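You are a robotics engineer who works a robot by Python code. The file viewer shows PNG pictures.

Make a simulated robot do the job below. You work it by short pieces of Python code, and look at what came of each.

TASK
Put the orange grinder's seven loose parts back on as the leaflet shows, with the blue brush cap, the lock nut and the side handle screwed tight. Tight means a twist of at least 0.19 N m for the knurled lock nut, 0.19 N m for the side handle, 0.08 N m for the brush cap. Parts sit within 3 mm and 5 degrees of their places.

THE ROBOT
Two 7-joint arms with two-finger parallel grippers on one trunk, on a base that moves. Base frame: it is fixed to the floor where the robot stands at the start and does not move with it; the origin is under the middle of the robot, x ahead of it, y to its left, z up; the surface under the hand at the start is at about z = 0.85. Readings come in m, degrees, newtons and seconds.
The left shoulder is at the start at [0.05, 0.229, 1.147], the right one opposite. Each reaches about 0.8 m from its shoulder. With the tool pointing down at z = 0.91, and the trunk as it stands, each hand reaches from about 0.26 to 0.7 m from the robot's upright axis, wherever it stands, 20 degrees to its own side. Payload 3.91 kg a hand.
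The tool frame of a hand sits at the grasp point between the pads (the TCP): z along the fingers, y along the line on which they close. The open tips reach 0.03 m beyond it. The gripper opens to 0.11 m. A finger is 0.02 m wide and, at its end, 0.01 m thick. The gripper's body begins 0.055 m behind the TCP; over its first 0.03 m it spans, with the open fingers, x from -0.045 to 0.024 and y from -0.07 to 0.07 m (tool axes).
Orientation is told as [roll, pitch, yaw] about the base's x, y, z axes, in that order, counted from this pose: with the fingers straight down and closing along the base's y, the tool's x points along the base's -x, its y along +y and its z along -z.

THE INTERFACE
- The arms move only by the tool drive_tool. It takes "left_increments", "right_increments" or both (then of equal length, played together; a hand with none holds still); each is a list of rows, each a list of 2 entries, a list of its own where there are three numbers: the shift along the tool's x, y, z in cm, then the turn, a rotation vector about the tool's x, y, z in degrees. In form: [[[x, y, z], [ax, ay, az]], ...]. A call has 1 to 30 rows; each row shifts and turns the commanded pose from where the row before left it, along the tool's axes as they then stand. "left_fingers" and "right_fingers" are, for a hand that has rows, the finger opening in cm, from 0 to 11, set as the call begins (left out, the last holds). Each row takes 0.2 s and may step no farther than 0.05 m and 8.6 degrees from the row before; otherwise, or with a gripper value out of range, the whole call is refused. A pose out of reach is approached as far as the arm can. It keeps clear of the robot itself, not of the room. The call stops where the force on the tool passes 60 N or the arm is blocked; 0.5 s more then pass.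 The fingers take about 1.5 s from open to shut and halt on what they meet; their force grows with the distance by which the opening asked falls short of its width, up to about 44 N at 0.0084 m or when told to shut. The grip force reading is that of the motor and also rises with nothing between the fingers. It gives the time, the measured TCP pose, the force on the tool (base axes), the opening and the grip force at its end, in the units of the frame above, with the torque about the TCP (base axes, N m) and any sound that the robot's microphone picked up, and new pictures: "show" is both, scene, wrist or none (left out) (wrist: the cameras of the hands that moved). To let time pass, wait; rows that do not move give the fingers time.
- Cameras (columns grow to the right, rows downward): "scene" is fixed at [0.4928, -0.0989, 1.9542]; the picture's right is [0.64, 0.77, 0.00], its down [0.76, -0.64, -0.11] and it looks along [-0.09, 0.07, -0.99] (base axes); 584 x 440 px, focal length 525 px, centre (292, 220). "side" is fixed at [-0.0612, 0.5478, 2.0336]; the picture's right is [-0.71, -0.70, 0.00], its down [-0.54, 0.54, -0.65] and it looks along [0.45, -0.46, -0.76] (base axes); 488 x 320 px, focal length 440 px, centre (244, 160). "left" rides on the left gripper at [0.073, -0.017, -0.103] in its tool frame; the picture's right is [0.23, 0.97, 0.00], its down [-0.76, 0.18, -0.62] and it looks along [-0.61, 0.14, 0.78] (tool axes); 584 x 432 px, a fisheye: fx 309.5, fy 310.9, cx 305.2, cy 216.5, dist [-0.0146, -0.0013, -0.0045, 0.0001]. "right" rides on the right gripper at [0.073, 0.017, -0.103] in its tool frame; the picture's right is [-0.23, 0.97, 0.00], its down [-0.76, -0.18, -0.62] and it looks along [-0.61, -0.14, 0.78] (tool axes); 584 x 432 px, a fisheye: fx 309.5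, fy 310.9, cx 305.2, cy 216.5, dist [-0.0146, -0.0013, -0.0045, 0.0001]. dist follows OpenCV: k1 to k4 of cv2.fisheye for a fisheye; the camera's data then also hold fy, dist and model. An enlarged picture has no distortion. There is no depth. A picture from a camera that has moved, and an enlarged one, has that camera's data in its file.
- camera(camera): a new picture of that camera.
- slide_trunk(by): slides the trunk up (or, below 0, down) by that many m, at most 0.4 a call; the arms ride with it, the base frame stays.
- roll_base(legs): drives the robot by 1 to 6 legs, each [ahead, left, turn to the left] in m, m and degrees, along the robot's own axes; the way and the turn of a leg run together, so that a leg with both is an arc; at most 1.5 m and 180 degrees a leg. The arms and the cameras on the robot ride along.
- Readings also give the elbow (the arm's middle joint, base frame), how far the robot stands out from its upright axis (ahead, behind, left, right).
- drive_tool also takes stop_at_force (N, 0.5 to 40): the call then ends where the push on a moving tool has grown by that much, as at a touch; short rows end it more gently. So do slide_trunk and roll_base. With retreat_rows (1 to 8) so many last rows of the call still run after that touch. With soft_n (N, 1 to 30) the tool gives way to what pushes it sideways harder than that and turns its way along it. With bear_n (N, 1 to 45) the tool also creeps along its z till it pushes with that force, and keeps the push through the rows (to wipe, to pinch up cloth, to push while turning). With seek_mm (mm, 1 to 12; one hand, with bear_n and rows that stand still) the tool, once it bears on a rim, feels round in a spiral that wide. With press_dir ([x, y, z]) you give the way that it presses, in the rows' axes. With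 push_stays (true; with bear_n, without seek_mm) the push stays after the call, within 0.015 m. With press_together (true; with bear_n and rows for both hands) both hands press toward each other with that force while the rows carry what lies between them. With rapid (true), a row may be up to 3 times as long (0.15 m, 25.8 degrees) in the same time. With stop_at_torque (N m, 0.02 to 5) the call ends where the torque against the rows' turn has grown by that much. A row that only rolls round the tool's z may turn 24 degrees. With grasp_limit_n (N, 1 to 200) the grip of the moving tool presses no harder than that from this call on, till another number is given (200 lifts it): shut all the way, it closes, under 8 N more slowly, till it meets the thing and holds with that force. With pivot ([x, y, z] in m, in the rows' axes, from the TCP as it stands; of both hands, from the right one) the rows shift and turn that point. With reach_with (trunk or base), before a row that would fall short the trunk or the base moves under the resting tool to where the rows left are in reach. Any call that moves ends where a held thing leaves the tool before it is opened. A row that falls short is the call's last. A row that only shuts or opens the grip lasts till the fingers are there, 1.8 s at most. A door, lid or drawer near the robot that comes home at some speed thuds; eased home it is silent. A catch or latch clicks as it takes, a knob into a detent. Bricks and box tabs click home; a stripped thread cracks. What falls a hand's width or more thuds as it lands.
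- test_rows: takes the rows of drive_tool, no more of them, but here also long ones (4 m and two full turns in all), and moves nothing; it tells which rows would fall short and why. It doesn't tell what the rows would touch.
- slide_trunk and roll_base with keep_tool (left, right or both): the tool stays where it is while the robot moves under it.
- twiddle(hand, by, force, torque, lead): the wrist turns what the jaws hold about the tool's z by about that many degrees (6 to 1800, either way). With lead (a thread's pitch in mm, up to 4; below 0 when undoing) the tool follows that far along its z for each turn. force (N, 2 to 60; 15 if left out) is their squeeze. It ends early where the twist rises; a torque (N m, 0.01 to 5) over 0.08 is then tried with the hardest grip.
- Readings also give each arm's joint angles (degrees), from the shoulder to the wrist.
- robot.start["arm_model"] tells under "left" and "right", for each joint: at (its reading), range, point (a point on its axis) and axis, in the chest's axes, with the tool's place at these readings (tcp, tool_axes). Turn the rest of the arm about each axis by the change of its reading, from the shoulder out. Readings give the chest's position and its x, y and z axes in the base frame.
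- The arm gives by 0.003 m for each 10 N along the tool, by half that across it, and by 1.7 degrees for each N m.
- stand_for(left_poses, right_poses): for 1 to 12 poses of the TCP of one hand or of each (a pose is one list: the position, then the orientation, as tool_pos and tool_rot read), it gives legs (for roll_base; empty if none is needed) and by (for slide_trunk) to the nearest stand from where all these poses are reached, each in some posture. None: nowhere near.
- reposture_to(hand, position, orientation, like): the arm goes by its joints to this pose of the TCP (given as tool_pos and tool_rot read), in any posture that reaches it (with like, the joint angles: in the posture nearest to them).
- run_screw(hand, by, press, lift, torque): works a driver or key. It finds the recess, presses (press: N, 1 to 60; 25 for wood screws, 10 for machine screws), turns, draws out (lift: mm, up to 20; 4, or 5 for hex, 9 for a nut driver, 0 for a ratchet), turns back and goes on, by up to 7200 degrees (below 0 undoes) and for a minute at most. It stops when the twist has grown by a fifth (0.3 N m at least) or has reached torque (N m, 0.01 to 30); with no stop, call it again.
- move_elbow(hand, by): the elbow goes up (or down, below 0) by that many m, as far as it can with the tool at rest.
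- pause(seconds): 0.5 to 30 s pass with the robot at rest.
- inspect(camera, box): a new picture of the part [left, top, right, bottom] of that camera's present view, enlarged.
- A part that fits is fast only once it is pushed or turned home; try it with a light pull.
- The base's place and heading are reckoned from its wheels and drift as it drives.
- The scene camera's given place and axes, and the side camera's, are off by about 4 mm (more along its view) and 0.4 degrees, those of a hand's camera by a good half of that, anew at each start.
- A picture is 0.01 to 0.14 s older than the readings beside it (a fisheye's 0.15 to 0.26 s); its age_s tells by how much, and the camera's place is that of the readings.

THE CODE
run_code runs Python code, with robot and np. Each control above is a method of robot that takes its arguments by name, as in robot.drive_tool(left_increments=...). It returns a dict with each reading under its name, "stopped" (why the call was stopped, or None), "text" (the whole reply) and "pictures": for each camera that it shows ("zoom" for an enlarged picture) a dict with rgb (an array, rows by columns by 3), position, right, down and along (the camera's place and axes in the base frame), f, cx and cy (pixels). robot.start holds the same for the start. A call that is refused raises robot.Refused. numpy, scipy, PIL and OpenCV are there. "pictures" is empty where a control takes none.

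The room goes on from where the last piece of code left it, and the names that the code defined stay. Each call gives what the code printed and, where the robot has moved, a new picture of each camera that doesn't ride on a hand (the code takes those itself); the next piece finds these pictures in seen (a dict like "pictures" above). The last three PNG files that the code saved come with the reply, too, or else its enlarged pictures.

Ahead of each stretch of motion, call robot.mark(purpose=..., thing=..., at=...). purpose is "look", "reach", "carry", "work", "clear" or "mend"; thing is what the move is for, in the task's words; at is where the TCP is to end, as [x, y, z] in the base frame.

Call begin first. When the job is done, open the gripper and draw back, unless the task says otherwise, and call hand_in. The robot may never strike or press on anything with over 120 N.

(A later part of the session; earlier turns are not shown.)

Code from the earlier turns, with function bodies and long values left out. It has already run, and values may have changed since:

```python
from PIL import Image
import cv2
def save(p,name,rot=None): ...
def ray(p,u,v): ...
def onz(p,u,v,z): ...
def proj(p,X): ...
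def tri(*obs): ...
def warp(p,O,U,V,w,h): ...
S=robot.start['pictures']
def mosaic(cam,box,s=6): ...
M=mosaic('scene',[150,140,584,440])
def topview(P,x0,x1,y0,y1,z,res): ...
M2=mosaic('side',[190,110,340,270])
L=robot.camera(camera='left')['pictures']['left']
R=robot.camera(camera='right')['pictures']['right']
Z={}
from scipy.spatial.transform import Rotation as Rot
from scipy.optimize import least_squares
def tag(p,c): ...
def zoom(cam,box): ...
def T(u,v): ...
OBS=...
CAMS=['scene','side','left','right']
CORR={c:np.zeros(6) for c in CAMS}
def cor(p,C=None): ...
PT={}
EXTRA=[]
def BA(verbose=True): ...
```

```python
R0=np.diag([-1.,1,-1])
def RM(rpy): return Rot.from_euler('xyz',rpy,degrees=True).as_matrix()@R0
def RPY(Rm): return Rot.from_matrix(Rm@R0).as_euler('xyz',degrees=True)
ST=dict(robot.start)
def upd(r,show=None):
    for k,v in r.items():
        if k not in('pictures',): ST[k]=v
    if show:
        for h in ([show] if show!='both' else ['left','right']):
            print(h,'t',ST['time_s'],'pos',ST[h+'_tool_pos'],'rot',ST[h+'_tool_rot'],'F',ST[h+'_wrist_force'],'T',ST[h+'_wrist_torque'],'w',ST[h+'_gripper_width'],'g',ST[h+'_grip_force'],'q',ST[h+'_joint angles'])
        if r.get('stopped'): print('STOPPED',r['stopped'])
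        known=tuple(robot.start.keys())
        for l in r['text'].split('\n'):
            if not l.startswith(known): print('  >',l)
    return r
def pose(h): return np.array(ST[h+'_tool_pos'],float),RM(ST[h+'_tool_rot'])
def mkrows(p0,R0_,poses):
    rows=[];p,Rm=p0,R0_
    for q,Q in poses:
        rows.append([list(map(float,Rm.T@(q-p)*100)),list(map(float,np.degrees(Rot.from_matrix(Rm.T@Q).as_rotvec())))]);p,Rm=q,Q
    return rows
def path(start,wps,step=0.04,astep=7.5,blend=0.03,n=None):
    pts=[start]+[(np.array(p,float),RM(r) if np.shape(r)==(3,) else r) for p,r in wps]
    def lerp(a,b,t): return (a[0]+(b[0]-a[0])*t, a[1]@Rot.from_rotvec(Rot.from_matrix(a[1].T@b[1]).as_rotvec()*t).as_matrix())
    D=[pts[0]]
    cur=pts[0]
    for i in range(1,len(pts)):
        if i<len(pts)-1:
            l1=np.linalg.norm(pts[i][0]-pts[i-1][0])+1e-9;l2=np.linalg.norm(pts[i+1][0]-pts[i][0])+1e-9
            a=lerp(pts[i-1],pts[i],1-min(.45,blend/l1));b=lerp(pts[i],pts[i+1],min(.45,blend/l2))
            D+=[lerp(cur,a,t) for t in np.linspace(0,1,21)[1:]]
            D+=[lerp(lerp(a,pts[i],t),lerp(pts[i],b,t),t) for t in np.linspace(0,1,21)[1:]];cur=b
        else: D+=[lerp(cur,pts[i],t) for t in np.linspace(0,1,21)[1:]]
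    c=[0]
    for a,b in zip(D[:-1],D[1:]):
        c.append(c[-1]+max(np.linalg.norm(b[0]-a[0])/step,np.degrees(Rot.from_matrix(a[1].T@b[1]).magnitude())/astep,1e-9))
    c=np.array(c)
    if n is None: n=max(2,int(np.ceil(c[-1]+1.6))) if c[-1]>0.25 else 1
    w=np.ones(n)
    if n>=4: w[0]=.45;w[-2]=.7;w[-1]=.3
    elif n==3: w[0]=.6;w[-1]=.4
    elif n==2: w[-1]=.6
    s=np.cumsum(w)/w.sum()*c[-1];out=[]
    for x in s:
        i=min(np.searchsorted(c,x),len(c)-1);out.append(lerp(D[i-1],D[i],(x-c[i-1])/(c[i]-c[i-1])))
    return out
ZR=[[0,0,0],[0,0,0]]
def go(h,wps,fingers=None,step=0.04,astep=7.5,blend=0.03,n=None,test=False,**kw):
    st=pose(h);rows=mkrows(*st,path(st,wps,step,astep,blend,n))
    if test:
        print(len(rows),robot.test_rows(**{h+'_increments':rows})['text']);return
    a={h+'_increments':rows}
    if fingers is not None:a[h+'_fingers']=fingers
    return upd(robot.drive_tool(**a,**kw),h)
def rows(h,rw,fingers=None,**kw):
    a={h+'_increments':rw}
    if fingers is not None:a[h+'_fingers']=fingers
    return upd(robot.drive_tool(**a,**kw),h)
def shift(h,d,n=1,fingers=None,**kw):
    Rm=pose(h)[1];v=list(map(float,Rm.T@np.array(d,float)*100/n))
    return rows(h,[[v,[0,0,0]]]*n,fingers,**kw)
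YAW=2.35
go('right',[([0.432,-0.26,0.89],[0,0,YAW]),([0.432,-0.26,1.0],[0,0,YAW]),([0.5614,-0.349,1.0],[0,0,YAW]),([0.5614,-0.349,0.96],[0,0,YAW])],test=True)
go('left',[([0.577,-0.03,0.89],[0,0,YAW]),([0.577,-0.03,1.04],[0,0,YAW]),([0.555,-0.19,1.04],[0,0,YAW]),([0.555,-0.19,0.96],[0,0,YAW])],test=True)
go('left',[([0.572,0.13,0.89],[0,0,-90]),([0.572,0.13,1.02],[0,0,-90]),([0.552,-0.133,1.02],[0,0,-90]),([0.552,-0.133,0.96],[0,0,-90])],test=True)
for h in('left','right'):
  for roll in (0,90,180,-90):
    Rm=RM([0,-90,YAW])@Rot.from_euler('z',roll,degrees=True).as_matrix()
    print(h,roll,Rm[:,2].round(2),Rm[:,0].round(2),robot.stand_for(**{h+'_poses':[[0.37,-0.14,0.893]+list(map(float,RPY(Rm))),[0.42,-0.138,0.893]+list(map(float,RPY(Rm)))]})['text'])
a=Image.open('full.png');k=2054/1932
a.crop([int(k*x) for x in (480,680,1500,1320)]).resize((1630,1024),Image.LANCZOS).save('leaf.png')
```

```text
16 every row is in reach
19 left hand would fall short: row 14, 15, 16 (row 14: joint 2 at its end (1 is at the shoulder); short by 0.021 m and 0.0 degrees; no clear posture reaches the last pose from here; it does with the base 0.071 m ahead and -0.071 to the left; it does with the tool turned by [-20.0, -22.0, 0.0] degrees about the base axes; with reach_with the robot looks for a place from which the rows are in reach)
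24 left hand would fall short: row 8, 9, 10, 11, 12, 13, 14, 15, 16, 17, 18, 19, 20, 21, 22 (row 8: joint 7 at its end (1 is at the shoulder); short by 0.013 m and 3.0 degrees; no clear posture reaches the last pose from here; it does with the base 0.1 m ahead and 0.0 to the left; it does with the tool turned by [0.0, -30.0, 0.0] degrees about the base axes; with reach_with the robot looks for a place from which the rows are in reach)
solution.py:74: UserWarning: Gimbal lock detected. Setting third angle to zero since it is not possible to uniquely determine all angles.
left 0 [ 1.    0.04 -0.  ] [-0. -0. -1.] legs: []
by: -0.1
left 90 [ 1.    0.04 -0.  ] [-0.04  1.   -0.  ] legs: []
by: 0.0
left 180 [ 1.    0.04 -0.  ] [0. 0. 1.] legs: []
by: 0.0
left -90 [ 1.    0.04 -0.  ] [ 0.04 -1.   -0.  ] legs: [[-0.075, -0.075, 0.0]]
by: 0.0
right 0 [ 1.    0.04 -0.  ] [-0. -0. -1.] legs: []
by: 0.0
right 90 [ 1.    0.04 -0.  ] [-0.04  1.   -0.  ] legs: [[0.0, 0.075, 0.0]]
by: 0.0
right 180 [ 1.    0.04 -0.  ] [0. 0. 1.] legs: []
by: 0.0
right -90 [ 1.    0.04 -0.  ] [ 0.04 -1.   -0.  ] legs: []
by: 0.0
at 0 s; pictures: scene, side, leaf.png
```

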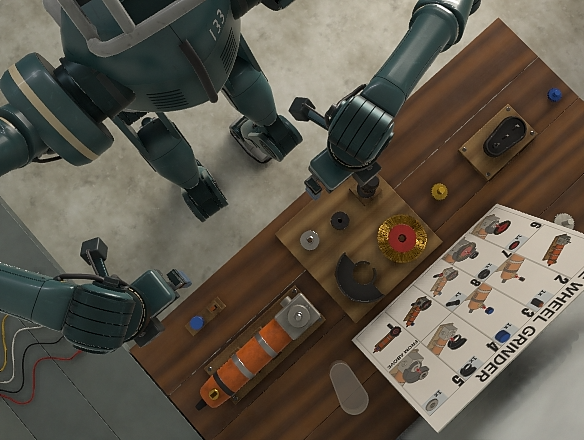

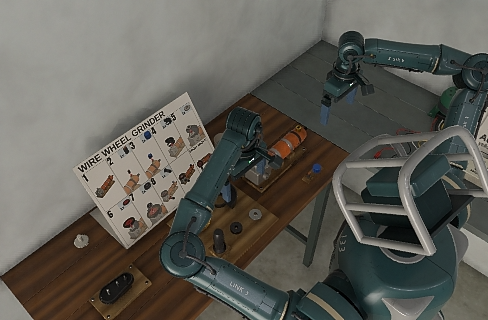

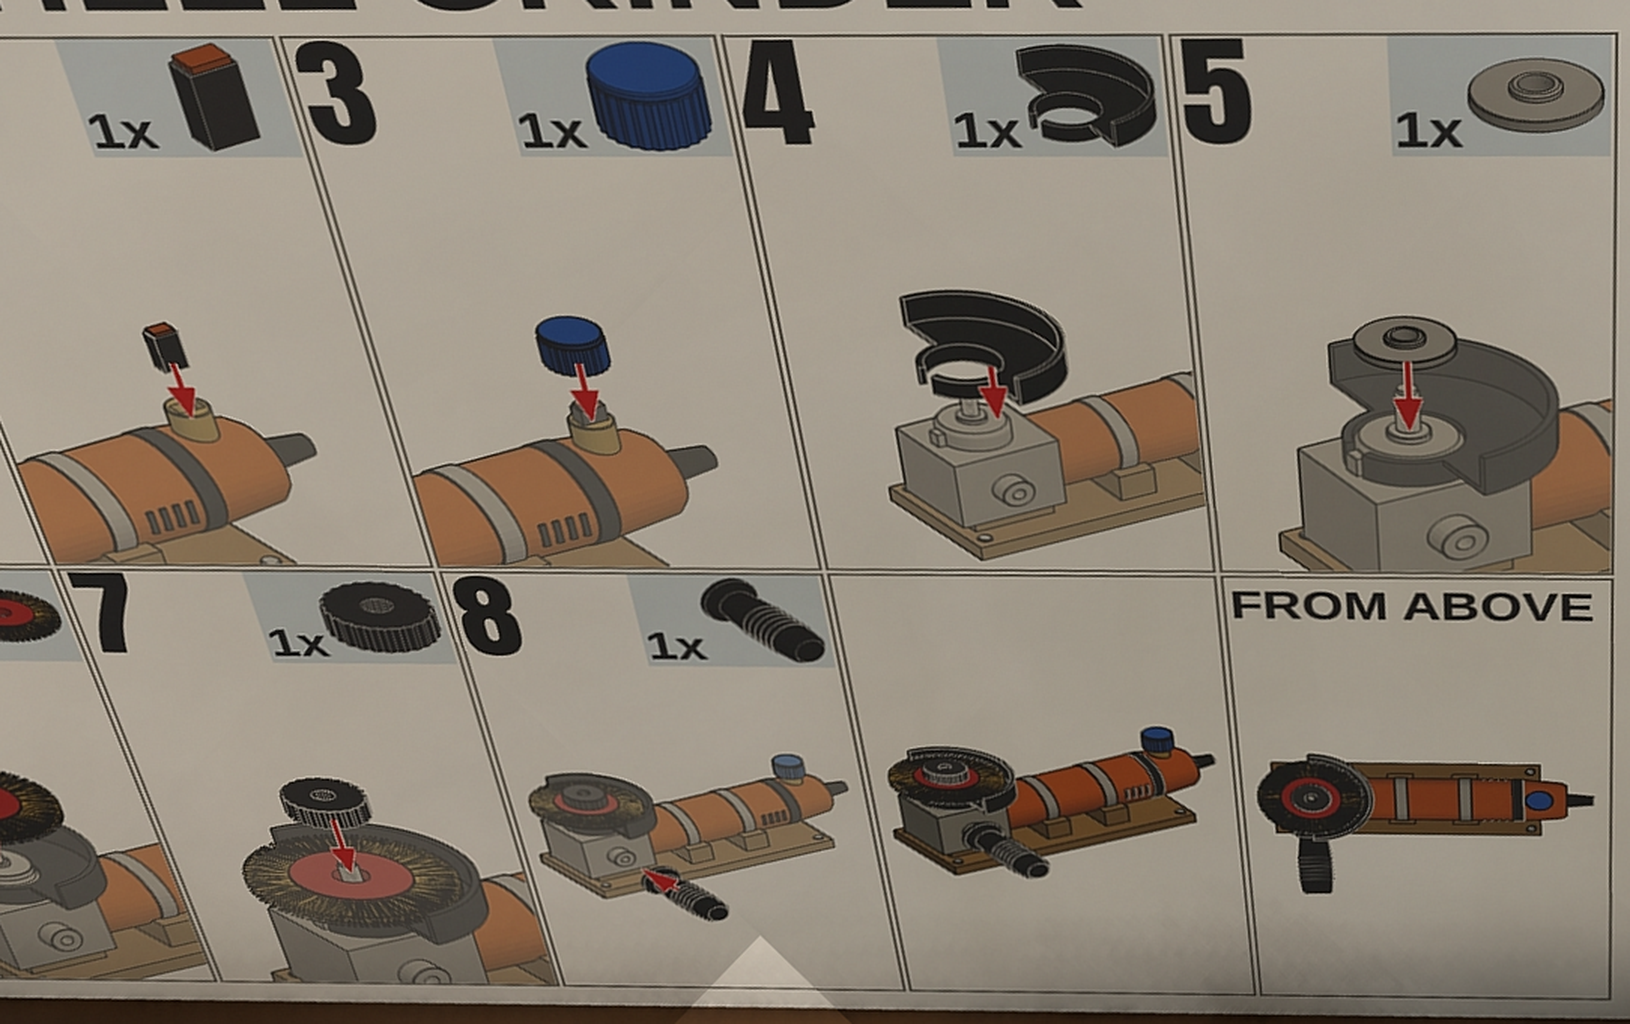

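```python
robot.mark(purpose='reach',thing='carbon brush',at=[0.432,-0.2597,0.891])
r=go('right',[([0.432,-0.2597,0.918],[0,0,YAW])],fingers=2.6)
def look(cam,X,half=48):
    h=cam
    if cam in('left','right'):
        P=tag(robot.camera(camera=cam)['pictures'][cam],cam)
    else: P=tag(dict(S[cam]),cam)
    u,v=proj(cor(P),X);H,W=P['rgb'].shape[:2]
    hv=half if cam in('left','right') else half*H/W
    u=np.clip(u,half,W-half);v=np.clip(v,hv,H-hv)
    return zoom(cam,[u-half,v-hv,u+half,v+hv])
def cam(c): return tag(robot.camera(camera=c)['pictures'][c],c)
def dots(p,pts,col=(0,255,0),im=None):
    im=p['rgb'].copy() if im is None else im
    for u,v in proj(cor(p),np.array(pts).reshape(-1,3)): cv2.circle(im,(int(round(u*16)),int(round(v*16))),16,col,-1,cv2.LINE_AA,4)
    return im
Z['b1']=look('right',PT['brush']+[0,0,.005],50);Z['c1']=look('right',PT['cap'],50)
P=cam('right');save(P,'w.png')
save(np.hstack([dots(Z['b1'],[PT['brush']]),dots(Z['c1'],[PT['cap']])]),'z.png')
print({k:v for k,v in Z['b1'].items() if k!='rgb'})
```

```text
right t 2.3 pos [0.4325, -0.2596, 0.9171] rot [0.1, 0.4, 2.4] F [-0.1, 0.4, -0.4] T [-0.02, 0.02, 0.01] w 0.0263 g 0.1 q [-52.6, 138.9, 31.2, 109.0, -69.3, 53.7, -136.2]
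  > right joints allow a turn about the tool's z of: [310.0, -40.0]
{'position': array([ 0.3596, -0.2451,  1.0177]), 'right': array([ 1.862e-01,  9.825e-01, -1.000e-04]), 'down': array([ 0.7723, -0.1462,  0.6183]), 'along': array([ 0.6074, -0.1152, -0.7859]), 'f': 1715.4, 'cx': 304.8, 'cy': 625.2, 'age_s': 0.18, 'cam': 'right'}
at 2 s; pictures: scene, side, w.png, z.png
```

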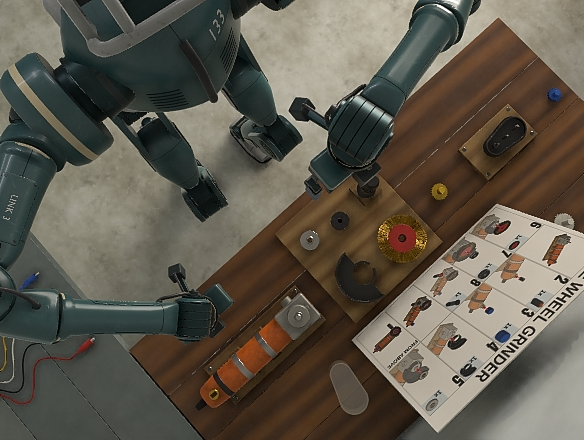

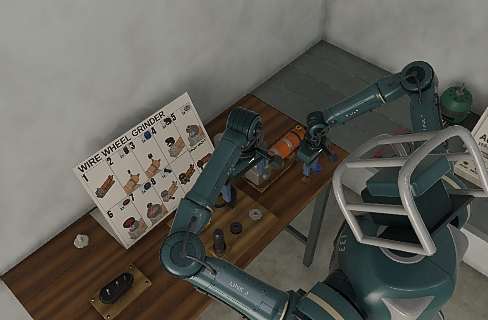

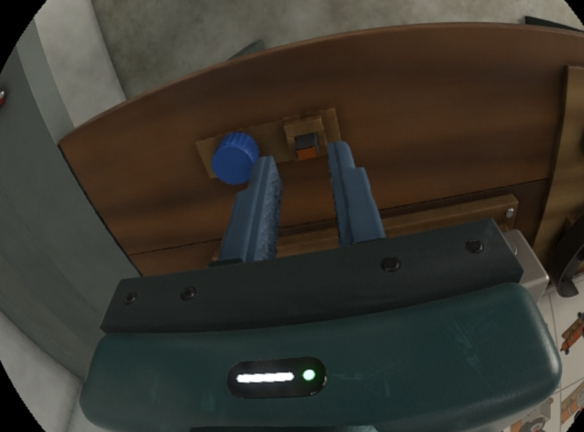

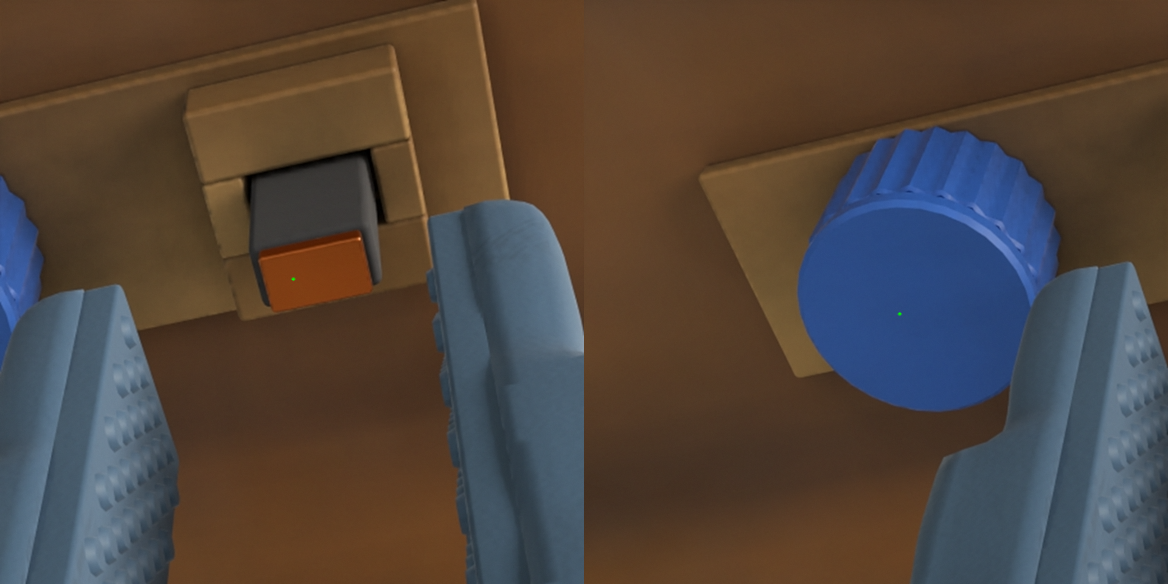

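```python
r=robot.camera(camera='right');print(r['text'],r.keys())
def camtool(p,tp,tR):
    A=np.array([p['right'],p['down'],p['along']]).T
    return tR.T@(p['position']-tp),tR.T@A
CT={}
for h,P in(('left',L),('right',R)):
    CT[h]=camtool(P,np.array(robot.start[h+'_tool_pos']),RM(robot.start[h+'_tool_rot']));print(CT[h])
def toolof(p):
    t,A=CT[p['cam']];B=np.array([p['right'],p['down'],p['along']]).T
    U,_,Vt=np.linalg.svd(B@A.T);Rm=U@Vt
    return p['position']-Rm@t,Rm
tp,tR=toolof(Z['b1']);print(tp,RPY(tR))
tp,tR=toolof(cam('right'));print(tp,RPY(tR))
tp2,tR2=toolof(cam('left'));print(tp2,RPY(tR2))
print(ST['text'])
def intool(p,u,v,axis,val,c=True):
    tp,tR=toolof(p);o,d=ray(cor(p) if c else p,u,v);o=tR.T@(o-tp);d=tR.T@d
    return o+d*(val-o[axis])/d[axis]
for c in(False,True):print(intool(Z['b1'],121,287,2,.03,c),intool(Z['b1'],430,217,2,.03,c))
```

```text
taken dict_keys(['stopped', 'text', 'taken', 'pictures'])
(array([ 0.07345195, -0.01787152, -0.10282835]), array([[ 2.29100746e-01, -7.62000927e-01, -6.05685330e-01],
       [ 9.73401340e-01,  1.78972229e-01,  1.43040715e-01],
       [-5.99856944e-04, -6.22371006e-01,  7.82758312e-01]]))
(array([ 0.07392956,  0.01669347, -0.10172929]), array([[-0.22630023, -0.76050986, -0.60864743],
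       [ 0.97409462, -0.17796314, -0.13987496],
       [-0.00190012, -0.62449035,  0.78104532]]))
[ 0.43331759 -0.2588012   0.91537164] [-0.01170163  0.46958099  2.35146805]
[ 0.43331759 -0.2588012   0.91537164] [-0.01170163  0.46958099  2.35146805]
[0.41011434 0.07270845 1.17391176] [ 0.00494158 -0.10795205  0.09965433]
time_s: 2.3
left_tool_pos: [0.41, 0.0727, 1.1738]
left_tool_rot: [0.0, -0.1, 0.1]
left_wrist_force: [-0.5, 0.0, 0.5]
left_wrist_torque: [0.0, 0.02, 0.02]
left_gripper_width: 0.1102
left_grip_force: 0.0
left_joint angles: [112.3, 24.5, -78.5, 93.2, -67.5, 108.6, -105.4]
left_elbow: [0.3201, 0.3392, 1.2606]
right_tool_pos: [0.4325, -0.2596, 0.9171]
right_tool_rot: [0.1, 0.4, 2.4]
right_wrist_force: [-0.1, 0.4, -0.4]
right_wrist_torque: [-0.02, 0.02, 0.01]
right_gripper_width: 0.0263
right_grip_force: 0.1
right_joint angles: [-52.6, 138.9, 31.2, 109.0, -69.3, 53.7, -136.2]
right_elbow: [0.2486, -0.4253, 1.278]
right joints allow a turn about the tool's z of: [310.0, -40.0]
trunk travel left (down, up): [-0.367, 0.136]
robot x, y, heading: [-0.0002, -0.0011, -0.1]
stands out: [0.484, 0.295, 0.404, 0.499]
chest position: [0.0004, 0.0001, 1.1471]
chest axes: [[1.0, 0.0, -0.0001], [0.0, 1.0, 0.0], [0.0001, 0.0, 1.0]]
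[ 0.01065338 -0.01377433  0.03      ] [0.01098442 0.01294574 0.03      ]
[ 0.01109396 -0.01378922  0.03      ] [0.01145069 0.01360863 0.03      ]
at 2 s; pictures: none, as the robot has not moved
```

```python
r=upd(robot.pause(seconds=0.5),'both')
P=cam('right');print(camtool(P,*pose('right')))
def FK(h,q=None):
    m=robot.start['arm_model'][h];q=ST[h+'_joint angles'] if q is None else q
    Rm=np.eye(3);t=np.zeros(3)
    for i in range(7):
        a=np.array(m['axis'][i]);a=a/np.linalg.norm(a);p=np.array(m['point'][i])
        Ri=Rot.from_rotvec(a*np.radians(q[i]-m['at'][i])).as_matrix()
        t=t+Rm@(p-Ri@p);Rm=Rm@Ri
    return Rm@np.array(m['tcp'])+t+np.array(ST['chest position']),Rm@np.array(m['tool_axes']).T
p,Rm=FK('right');print(p,RPY(Rm))
```

```text
left t 2.8 pos [0.41, 0.0727, 1.1738] rot [0.0, -0.1, 0.1] F [0.2, -0.4, 0.2] T [0.01, 0.0, 0.01] w 0.1102 g 0.1 q [112.3, 24.5, -78.5, 93.1, -67.5, 108.6, -105.4]
right t 2.8 pos [0.4325, -0.2595, 0.9176] rot [0.0, 0.2, 2.5] F [-0.1, 0.9, -0.3] T [0.02, -0.03, 0.0] w 0.0263 g 0.1 q [-52.5, 138.9, 31.2, 109.0, -69.3, 53.7, -136.2]
  > left_mean force: [-0.24, -0.47, 0.05]
  > right_mean force: [0.36, 0.01, 0.3]
(array([ 0.07274866,  0.01767478, -0.10034667]), array([[-2.28381924e-01, -7.62435723e-01, -6.05346798e-01],
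       [ 9.73564662e-01, -1.79422217e-01, -1.41319952e-01],
       [-8.97207153e-04, -6.21765185e-01,  7.83191717e-01]]))
[ 0.43285105 -0.25983789  0.91702489] [0.01955856 0.31156051 2.53676025]
at 3 s; pictures: scene, side
```

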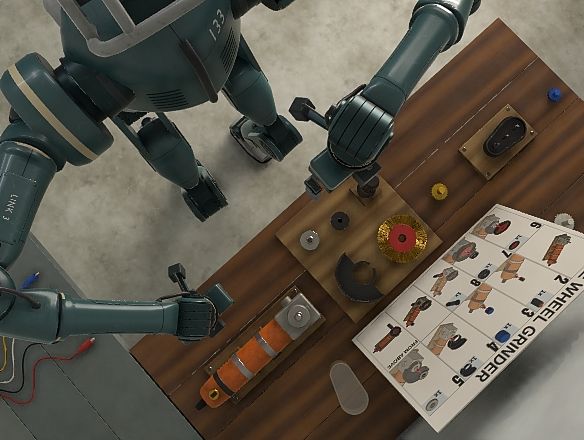

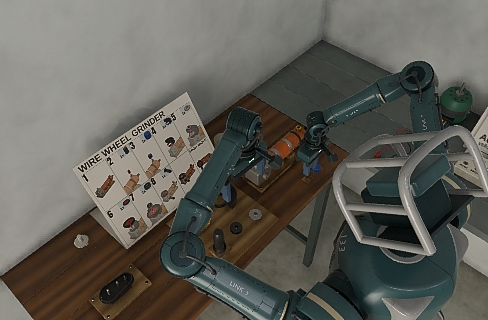

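```python
STOPS={}
def stamp(p,st=None):
    c=p['cam']
    if c in('left','right'):
        st=st or ST
        key=(c,st['time_s']);p['stop']=key
        STOPS.setdefault(key,dict(tp=np.array(st[c+'_tool_pos']),tR=RM(st[c+'_tool_rot']),w=st[c+'_gripper_width'],cp=np.array(p['position']),cR=np.array([p['right'],p['down'],p['along']]).T))
    return p
for k in Z:
    if k[0] in 'LR': stamp(Z[k],robot.start)
def zoom(c,box): return stamp(tag(robot.inspect(camera=c,box=[int(round(b)) for b in box])['pictures']['zoom'],c))
def cam(c): return stamp(tag(robot.camera(camera=c)['pictures'][c],c))
Z['b1']=look('right',PT['brush']+[0,0,.005],50);Z['c1']=look('right',PT['cap'],50)
Z['d1']=look('right',PT['boltNL'],45);Z['e1']=look('right',PT['boardNR'],40)
def grid(ims,n=2):
    ims=[i['rgb'] if isinstance(i,dict) else i for i in ims]
    H=max(i.shape[0] for i in ims);W=max(i.shape[1] for i in ims)
    out=np.zeros((H*((len(ims)+n-1)//n),W*n,3),np.uint8)
    for k,i in enumerate(ims): out[H*(k//n):H*(k//n)+i.shape[0],W*(k%n):W*(k%n)+i.shape[1]]=i
    return out
save(grid([Z[k] for k in('b1','c1','d1','e1')]),'z.png')
print({k:v for k,v in Z['b1'].items() if k!='rgb'})
```

```text
{'position': array([ 0.3594, -0.245 ,  1.0182]), 'right': array([1.857e-01, 9.826e-01, 1.000e-04]), 'down': array([ 0.7717, -0.1459,  0.6191]), 'along': array([ 0.6082, -0.1149, -0.7853]), 'f': 1710.9, 'cx': 305.2, 'cy': 630.4, 'age_s': 0.158, 'cam': 'right', 'stop': ('right', 2.8)}
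at 3 s; pictures: z.png
```

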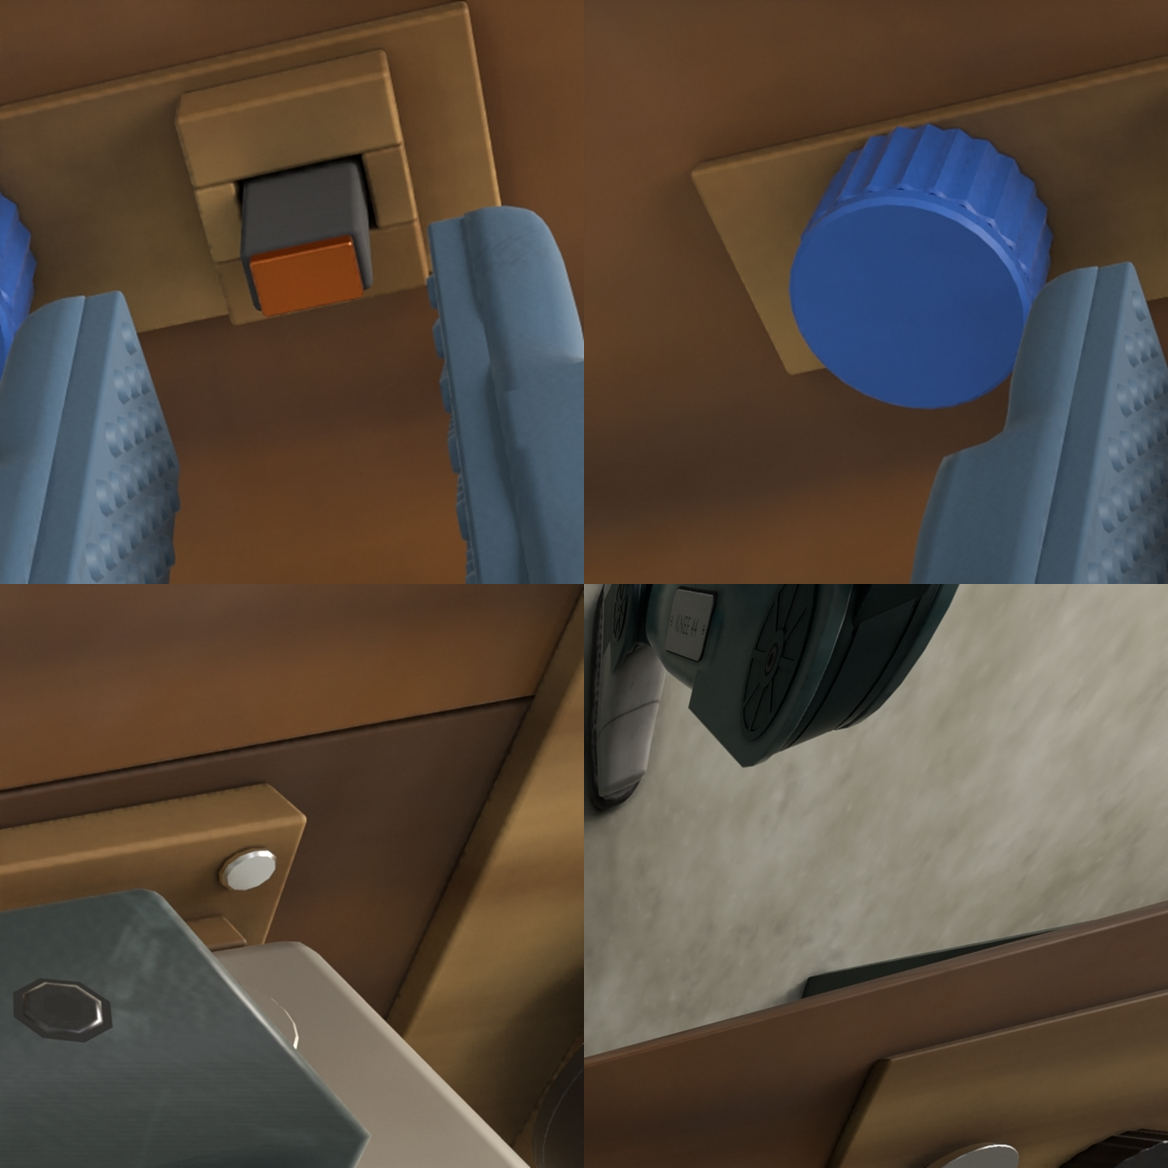

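```python
def orth(A):
    U,_,Vt=np.linalg.svd(A);return U@Vt
NOM={'left':(np.array([.073,-.0172,-.103]),orth(np.array([[.2288,.9735,0],[-.7618,.179,-.6226],[-.606,.1424,.7825]]).T)),
     'right':(np.array([.073,.0172,-.103]),orth(np.array([[-.2288,.9735,0],[-.7618,-.179,-.6226],[-.606,-.1424,.7825]]).T))}
PAR={k:np.zeros(6) for k in['scene','side','left','right','mleft','mright']}
def app(t,A,c): return t+A@c[:3],A@Rot.from_rotvec(c[3:]).as_matrix()
def dif(a,b): return np.r_[a[1].T@(b[0]-a[0]),Rot.from_matrix(a[1].T@b[1]).as_rotvec()]
def setcam(p,t,A):
    q=dict(p);q['position']=t;q['right'],q['down'],q['along']=A.T;return q
def rep(p): return np.array(p['position'],float),orth(np.array([p['right'],p['down'],p['along']],float).T)
def mount(h,C=None): return app(*NOM[h],(C or PAR)['m'+h])
def viatool(key,C=None):
    s=STOPS[key];t,A=mount(key[0],C);return s['tp']+s['tR']@t,s['tR']@A
def cor(p,C=None):
    C=C or PAR
    if 'stop' not in p: return setcam(p,*app(*rep(p),C[p['cam']]))
    return setcam(p,*app(*viatool(p['stop'],C),C.get(p['stop'],np.zeros(6))))
def tcam(p,C=None): return setcam(p,*mount(p['cam'],C))
def truetool(p):
    q=cor(p);t,A=mount(p['cam']);Rm=np.array([q['right'],q['down'],q['along']]).T@A.T
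    return q['position']-Rm@t,Rm
TIPS=[]
def BA(verbose=True,only=None):
    names=[n for n in OBS if len(OBS[n])>1]
    stops=sorted({p['stop'] for n in names for p,u,v in OBS[n] if 'stop' in p})
    for s in stops: PAR.setdefault(s,np.zeros(6))
    keys=['scene','side','left','right','mleft','mright']+stops;K=6*len(keys)
    x0=np.concatenate([PAR[k] for k in keys]+[tri(*[(cor(p),u,v) for p,u,v in OBS[n]])[0] for n in names])
    def res(x,detail=False):
        C={c:x[6*i:6*i+6] for i,c in enumerate(keys)};r=[];d={}
        for c in keys[:6]:
            s=1 if c in('scene','side') else .55
            r+=list(C[c][:3]/(np.array([.0025,.0025,.004])*s))+list(C[c][3:]/(np.radians(.28)*s))
        for k in stops:
            sg=np.r_[[.0005]*3,[np.radians(.1)]*3]
            r+=list(C[k]/sg)
            e=dif(app(STOPS[k]['cp'],orth(STOPS[k]['cR']),C[k[0]]),app(*viatool(k,C),C[k]));r+=list(e/sg/1.5);d[k]=e
        cache={}
        for j,n in enumerate(names):
            X=x[K+3*j:K+3+3*j];d[n]=[]
            for p,u,v in OBS[n]:
                if id(p) not in cache: cache[id(p)]=cor(p,C)
                q=cache[id(p)];dist=(X-q['position'])@q['along']
                e=(proj(q,X)-[u,v])*dist/q['f']
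                r+=list(e/np.hypot(1.0*dist/q['f'],0.00015)/(3 if n.startswith(('guard','boss')) else 1));d[n].append(round(float(np.linalg.norm(e))*1000,2))
        for p,sgn,u,v in TIPS:
            X=onz(tcam(p,C),u,v,.03);r+=[(X[0]-.01)/.001,(X[1]-sgn*STOPS[p['stop']]['w']/2)/.0003]
        return d if detail else np.array(r)
    s=least_squares(res,x0,x_scale=0.001,max_nfev=6)
    sd=np.sqrt(np.diag(np.linalg.inv(s.jac.T@s.jac)));d=res(s.x,True)
    for i,c in enumerate(keys):
        PAR[c]=s.x[6*i:6*i+6]
        if verbose: print(c,(PAR[c][:3]*1000).round(1),np.degrees(PAR[c][3:]).round(2),*(['vs rep',(d[c][:3]*1000).round(1),np.degrees(d[c][3:]).round(2)] if c in d else []))
    for j,n in enumerate(names):
        PT[n]=s.x[K+3*j:K+3+3*j]
        if only is None or n in only: print(n,PT[n].round(4),'sd',(sd[K+3*j:K+3+3*j]*1000).round(1),d[n])
OBS['brush'].append((Z['b1'],306.5,278));OBS['cap'].append((Z['c1'],327,302));OBS['boltNL'].append((Z['d1'],250,288));OBS['boardNR'].append((Z['e1'],303,478))
OBS['sbNR']=[T(1267,589.5),(Z['R1'],103,303),(Z['c1'],108,176),(M2,802,347)]
OBS['sbNL']=[T(1045,599),(Z['R1'],431,207),(Z['b1'],467,7),(M2,710,437)]
TIPS+=[(Z['b1'],-1,121,293),(Z['b1'],1,429,223)]
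BA()
tp,tR=truetool(Z['b1']);print(tp,RPY(tR),tR.T@(PT['brush']-tp))
q=cor(Z['b1']);c=np.array([onz(q,u,v,PT['brush'][2]) for u,v in[(251,260),(353,239),(363,296),(262,317)]]);print(c,np.diff(c,axis=0))
```

```text
scene [0.3 0.1 3.1] [0.05 0.03 0.08]
side [-0.7  0.8 -1.7] [-0.05 -0.17  0.07]
left [-0.2  0.1  3.6] [ 0.01 -0.02  0.05]
right [-0.1  1.  -2.7] [-0.    0.12 -0.01]
mleft [-0.7 -0.4  3.6] [0.02 0.   0.07]
mright [-0.2 -0.3 -1.4] [-0.04  0.24 -0.02]
('left', 0.0) [-0.1 -0.1  0.2] [0.01 0.   0.03] vs rep [-0.   0.   0.4] [ 0.01 -0.02  0.05]
('right', 0.0) [-0.1  0.  -0.5] [-0.04  0.11  0.04] vs rep [0.6 0.2 0.3] [0.07 0.06 0.07]
('right', 2.8) [ 0.  -0.1  0.2] [ 0.03 -0.01 -0.05] vs rep [-0.6  0.1 -0.6] [-0.07  0.06 -0.08]
brush [ 0.4329 -0.259   0.8701] sd [0.9 0.5 1.3] [0.08, 0.54, 0.45, 0.12, 0.07]
cap [ 0.4338 -0.3032  0.865 ] sd [0.9 0.6 1.4] [0.26, 0.34, 0.38, 0.24, 0.08]
holder [ 0.562  -0.3484  0.9334] sd [1.  0.7 1.3] [0.35, 0.3, 0.27, 0.1]
boltNR [ 0.5226 -0.3419  0.857 ] sd [1.  0.7 1.5] [0.15, 0.24, 0.42, 0.14]
boltNL [ 0.5136 -0.1092  0.8566] sd [0.9 0.6 1.3] [0.13, 0.24, 0.23, 0.03]
flange [ 0.4535 -0.0173  0.8639] sd [0.9 0.6 1.4] [0.04, 0.38, 0.15, 0.23]
nut [0.463  0.0585 0.8618] sd [0.9 0.7 1.5] [0.33, 0.12, 0.22, 0.17]
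wheel [0.5734 0.1306 0.8742] sd [1.2 0.9 1.6] [0.15, 0.2, 0.42]
boardNR [ 0.3955 -0.0642  0.8469] sd [0.9 0.6 1.3] [0.23, 0.73, 0.24, 0.77]
spindle [ 0.5532 -0.1334  0.9671] sd [1.  0.6 1.3] [0.2, 0.16]
boss [ 0.5117 -0.1351  0.8916] sd [1.3 1.1 2.6] [0.36, 1.82, 0.37]
handle [0.447  0.1437 0.9522] sd [1.  0.8 1.6] [0.33, 0.09]
guardN [0.5194 0.0217 0.8815] sd [1.3 1.  2.4] [1.01, 0.8, 1.83]
guardF [0.6366 0.0252 0.8835] sd [1.6 1.1 2.4] [0.48, 0.61, 1.38]
sbNR [ 0.422  -0.3295  0.8467] sd [0.9 0.7 1.5] [0.21, 0.36, 0.12, 0.34]
sbNL [ 0.4182 -0.2397  0.8466] sd [0.9 0.5 1.5] [0.52, 0.41, 0.2, 0.97]
[ 0.43250295 -0.25950498  0.91732035] [-0.03326339  0.23542352  2.53227429] [-0.00057112  0.00047301  0.0471822 ]
[[ 0.43008439 -0.26394008  0.87013594]
 [ 0.42973273 -0.25392422  0.87013594]
 [ 0.4358397  -0.25395934  0.87013594]
 [ 0.43626862 -0.26410913  0.87013594]] [[-3.51654031e-04  1.00158600e-02  0.00000000e+00]
 [ 6.10696717e-03 -3.51157993e-05  0.00000000e+00]
 [ 4.28925854e-04 -1.01497930e-02  0.00000000e+00]]
at 3 s; pictures: none, as the robot has not moved
```

```python
def go(h,wps,fingers=None,step=0.04,astep=7.5,blend=0.03,n=None,test=False,settle=0,**kw):
    st=pose(h);rw=mkrows(*st,path(st,wps,step,astep,blend,n))+[ZR]*settle
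    if test:
        print(len(rw),robot.test_rows(**{h+'_increments':rw})['text']);return
    return rows(h,rw,fingers,**kw)
go('right',[([0.4329,-0.2590,0.8905],[0,0,YAW])],step=0.015)
rows('right',[ZR],fingers=0,grasp_limit_n=16)
Z['b2']=look('right',PT['brush'],50)
save(dots(Z['b2'],[PT['brush']]),'z.png')
```

```text
right t 3.9 pos [0.4309, -0.2588, 0.8899] rot [0.1, -0.3, 2.7] F [0.5, -0.2, 0.2] T [0.04, -0.01, -0.02] w 0.0263 g 0.1 q [-56.0, 140.0, 30.0, 108.8, -72.5, 49.4, -134.0]
  > right joints allow a turn about the tool's z of: [310.0, -40.0]
right t 4.7 pos [0.431, -0.2579, 0.8903] rot [0.1, -0.2, 2.3] F [-1.7, 2.1, 0.6] T [0.02, -0.07, -0.02] w 0.0219 g 13.1 q [-56.0, 140.0, 30.0, 108.7, -72.4, 49.4, -133.9]
  > left_mean force: [-0.15, 0.11, 0.18]
  > right_mean force: [-0.44, 0.64, -0.17]
  > right joints allow a turn about the tool's z of: [310.0, -40.0]
at 5 s; pictures: scene, side, z.png
```

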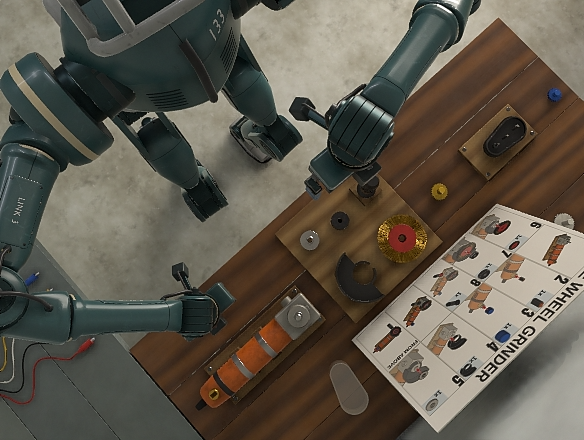

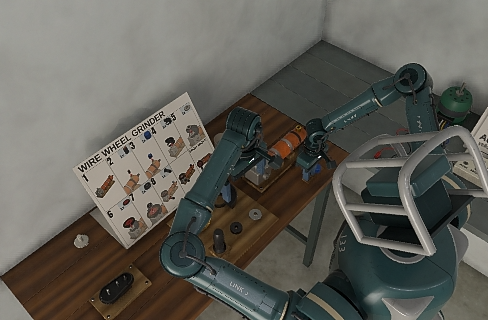

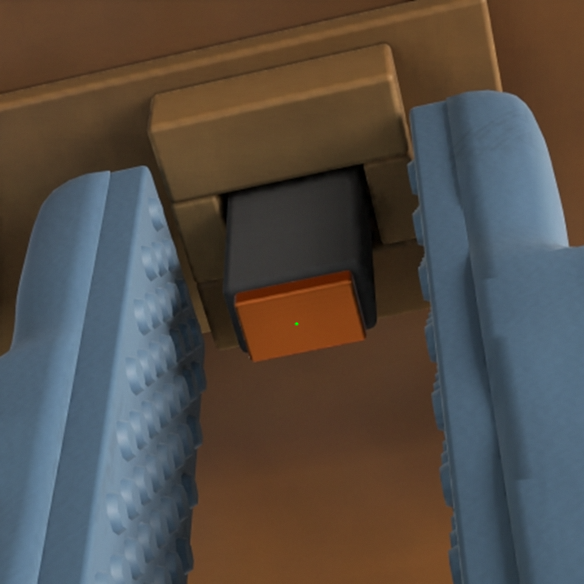

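```python
rows('right',[ZR]*3,fingers=0)
Z['b2']=look('right',PT['brush'],50)
save(dots(Z['b2'],[PT['brush']]),'z.png')
```

```text
right t 5.4 pos [0.431, -0.2579, 0.8903] rot [0.1, -0.2, 2.3] F [-1.3, 1.9, 0.2] T [0.02, -0.02, -0.06] w 0.0219 g 13.4 q [-56.0, 140.0, 30.0, 108.8, -72.4, 49.4, -133.8]
  > left_mean force: [0.1, -0.03, 0.09]
  > right_mean force: [-1.92, 2.12, -0.12]
  > right joints allow a turn about the tool's z of: [310.0, -40.0]
at 5 s; pictures: scene, side, z.png
```

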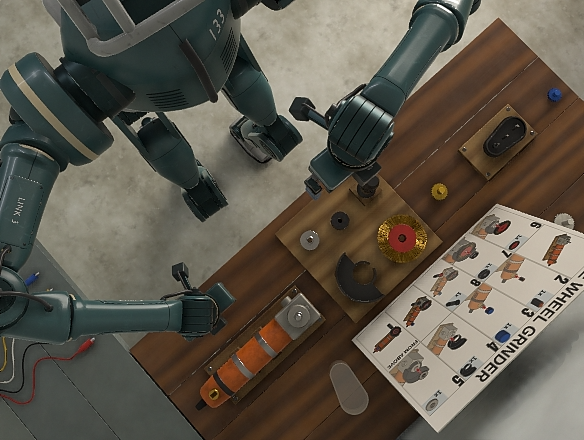

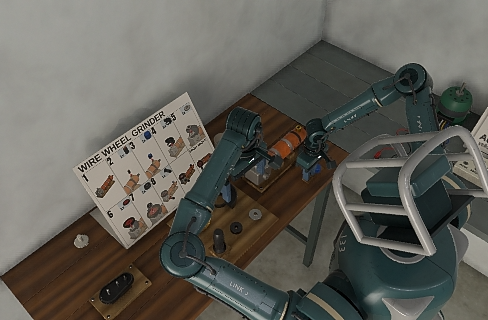

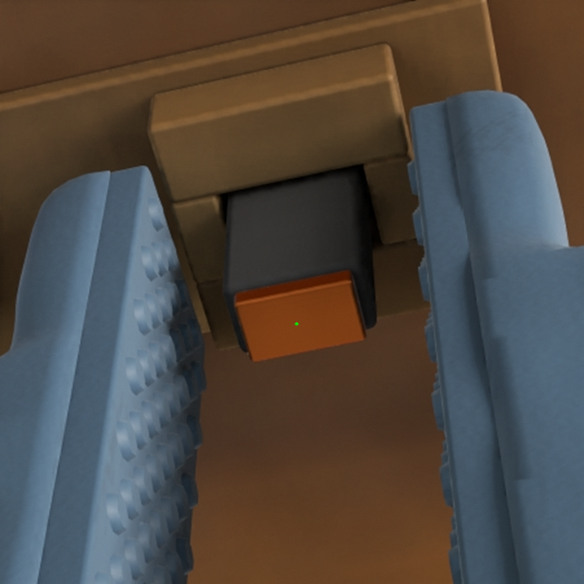

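```python
OBS['brush'].append((Z['b2'],301,321))
OBS['stNR']=[T(1124,593),(Z['b1'],178,127),(Z['b2'],152,135),(Z['R1'],320,254)]
OBS['stNL']=[T(1070.5,595.5),(Z['b1'],387,82),(Z['b2'],392,83),(Z['R1'],402,232)]
BA(only=['brush','stNR','stNL','sbNL'])
tp,tR=truetool(Z['b2']);print(tp,RPY(tR))
for u,v in[(147,167),(413,110)]: print(onz(tcam(Z['b2']),u,v,.03))
s=look('side',PT['brush'],20);print(s['rgb'].shape,s['f'])
pts=[tp+tR@np.array([x,y,.03]) for x in(-.01,.01) for y in(-.011,.011)]
save(cv2.resize(dots(s,pts),None,fx=2,fy=2,interpolation=cv2.INTER_CUBIC),'z.png')
s2=look('left',PT['brush'],25);save(dots(s2,pts),'z2.png')
```

```text
scene [0.3 0.1 3.3] [0.05 0.03 0.07]
side [-0.6  0.8 -1.5] [-0.05 -0.17  0.07]
left [-0.1  0.1  3.6] [ 0.01 -0.01  0.05]
right [-0.2  0.6 -2.7] [0.03 0.13 0.01]
mleft [-0.6 -0.4  3.6] [0.02 0.01 0.07]
mright [-0.2 -0.3 -1.4] [-0.06  0.24 -0.02]
('left', 0.0) [-0.1 -0.1  0.2] [0.01 0.   0.03] vs rep [-0.   0.   0.4] [ 0.01 -0.01  0.05]
('right', 0.0) [-0.  -0.1 -0.5] [-0.02  0.13  0.04] vs rep [0.6 0.4 0.3] [0.03 0.07 0.06]
('right', 2.8) [ 0.1 -0.2  0.2] [ 0.05 -0.   -0.04] vs rep [-0.4  0.4 -0.8] [-0.1   0.06 -0.08]
('right', 5.4) [-0.1  0.3  0. ] [-0.05 -0.03 -0.01] vs rep [-0.3 -0.6  0.2] [ 0.09 -0.01  0.03]
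brush [ 0.4328 -0.2588  0.8705] sd [0.8 0.4 1.2] [0.08, 0.67, 0.45, 0.19, 0.11, 0.18]
sbNL [ 0.4181 -0.2395  0.8466] sd [0.8 0.4 1.4] [0.49, 0.47, 0.23, 1.03]
stNR [ 0.4212 -0.2698  0.8556] sd [0.9 0.5 1.5] [0.12, 0.13, 0.07, 0.31]
stNL [ 0.4205 -0.2484  0.8556] sd [0.9 0.4 1.5] [0.28, 0.16, 0.15, 0.17]
[ 0.43128478 -0.25813487  0.89050646] [ 0.06421182 -0.24243841  2.29131328]
[ 0.01019024 -0.01142983  0.03      ]
[0.01017932 0.01152843 0.03      ]
(320, 488, 3) 5363.1
at 5 s; pictures: z.png, z2.png
```

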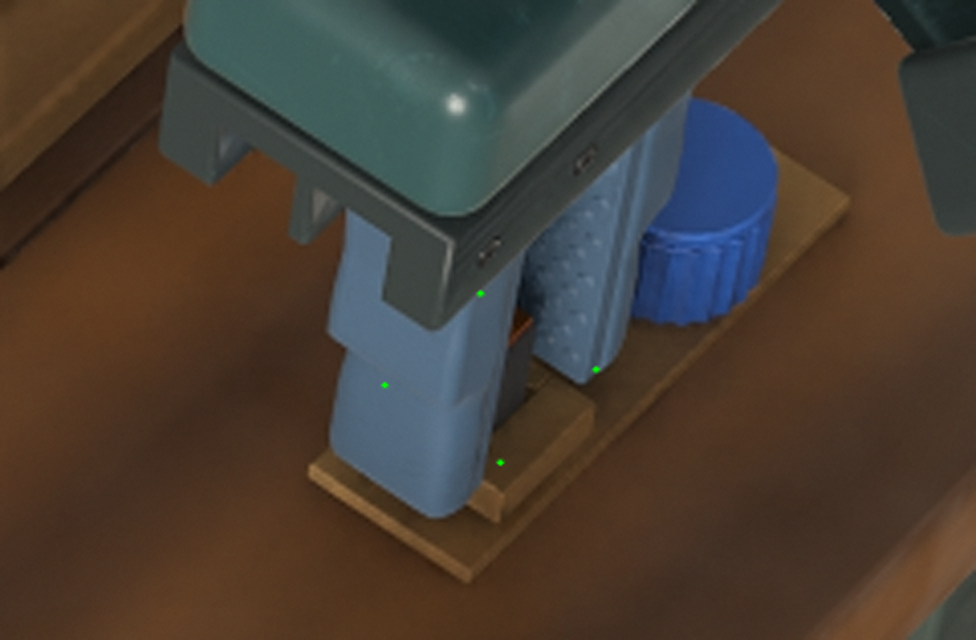

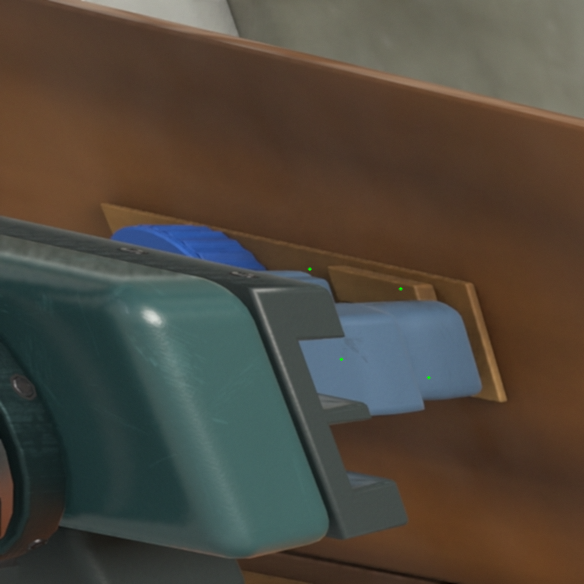

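```python
X,e=tri((cor(s),583/2,384/2),(cor(Z['b2']),147,167));print(X,e,tR.T@(X-tp))
Z['s_b2']=s;Z['l_b2']=s2
# tips at the start, seen from the side camera
print(proj(cor(M2),[np.array(robot.start['right_tool_pos'])+RM(robot.start['right_tool_rot'])@np.array([x,y,.03]) for x in(-.01,.01) for y in (.055,.065)]))
pts=[np.array(robot.start[h+'_tool_pos'])+RM(robot.start[h+'_tool_rot'])@np.array([x,y,.03]) for x in(-.01,.01) for y in (-.065,-.055,.055,.065) for h in('left','right')]
im=dots(M2,pts);save(grid([cv2.resize(im[a:a+150,b:b+150],None,fx=4,fy=4,interpolation=cv2.INTER_CUBIC) for a,b in[(0,730),(280,350),(450,150)]],3),'z.png')
im=dots(M,pts);uv=proj(cor(M),pts).astype(int)
save(grid([cv2.resize(im[v-100:v+100,u-100:u+100],None,fx=3,fy=3,interpolation=cv2.INTER_CUBIC) for u,v in[uv[2],uv[5]]],2),'z2.png')
```

```text
[ 0.42460912 -0.27116401  0.85357417] [0.00040996318882324177, 0.0004099631888232876] [ 0.00734744 -0.01279318  0.03688722]
[[793.93187924  58.18186342]
 [780.45985639  69.06440741]
 [828.2487823   79.67264838]
 [814.80416195  90.71769564]]
at 5 s; pictures: z.png, z2.png
```

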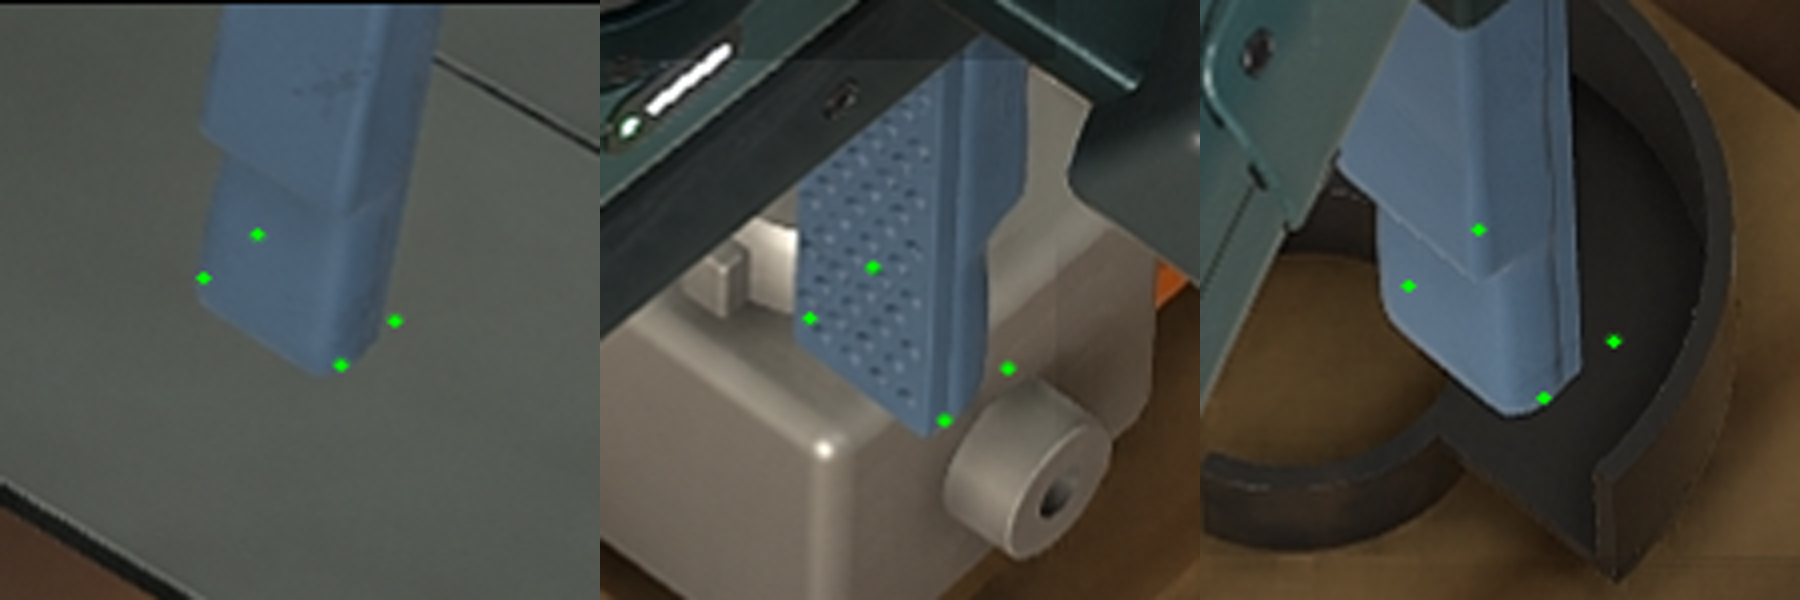

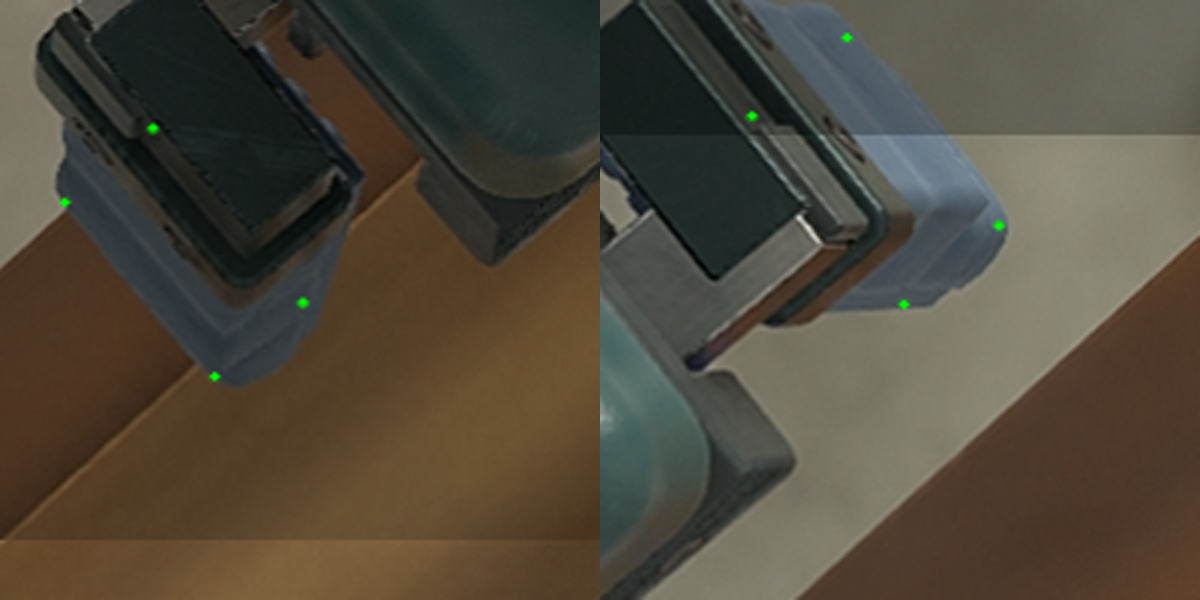

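```python
Z['Lt1']=zoom('left',[145,85,245,185]);Z['Lt2']=zoom('left',[360,135,460,235])
for k in('Lt1','Lt2','l_b2'): Z[k]['stop']=('left',0.0)
Z['s_t']=look('side',np.array(ST['left_tool_pos'])+[0,-.055,-.02],20)
save(grid([Z['Lt1'],Z['Lt2']]),'z.png')
save(cv2.resize(Z['s_t']['rgb'],None,fx=2,fy=2,interpolation=cv2.INTER_CUBIC),'z2.png')
save(grid([cv2.resize(R['rgb'][a:a+100,b:b+100],None,fx=6,fy=6,interpolation=cv2.INTER_CUBIC) for a,b in[(150,150),(100,380)]]),'z3.png')
```

```text
at 5 s; pictures: z.png, z2.png, z3.png
```

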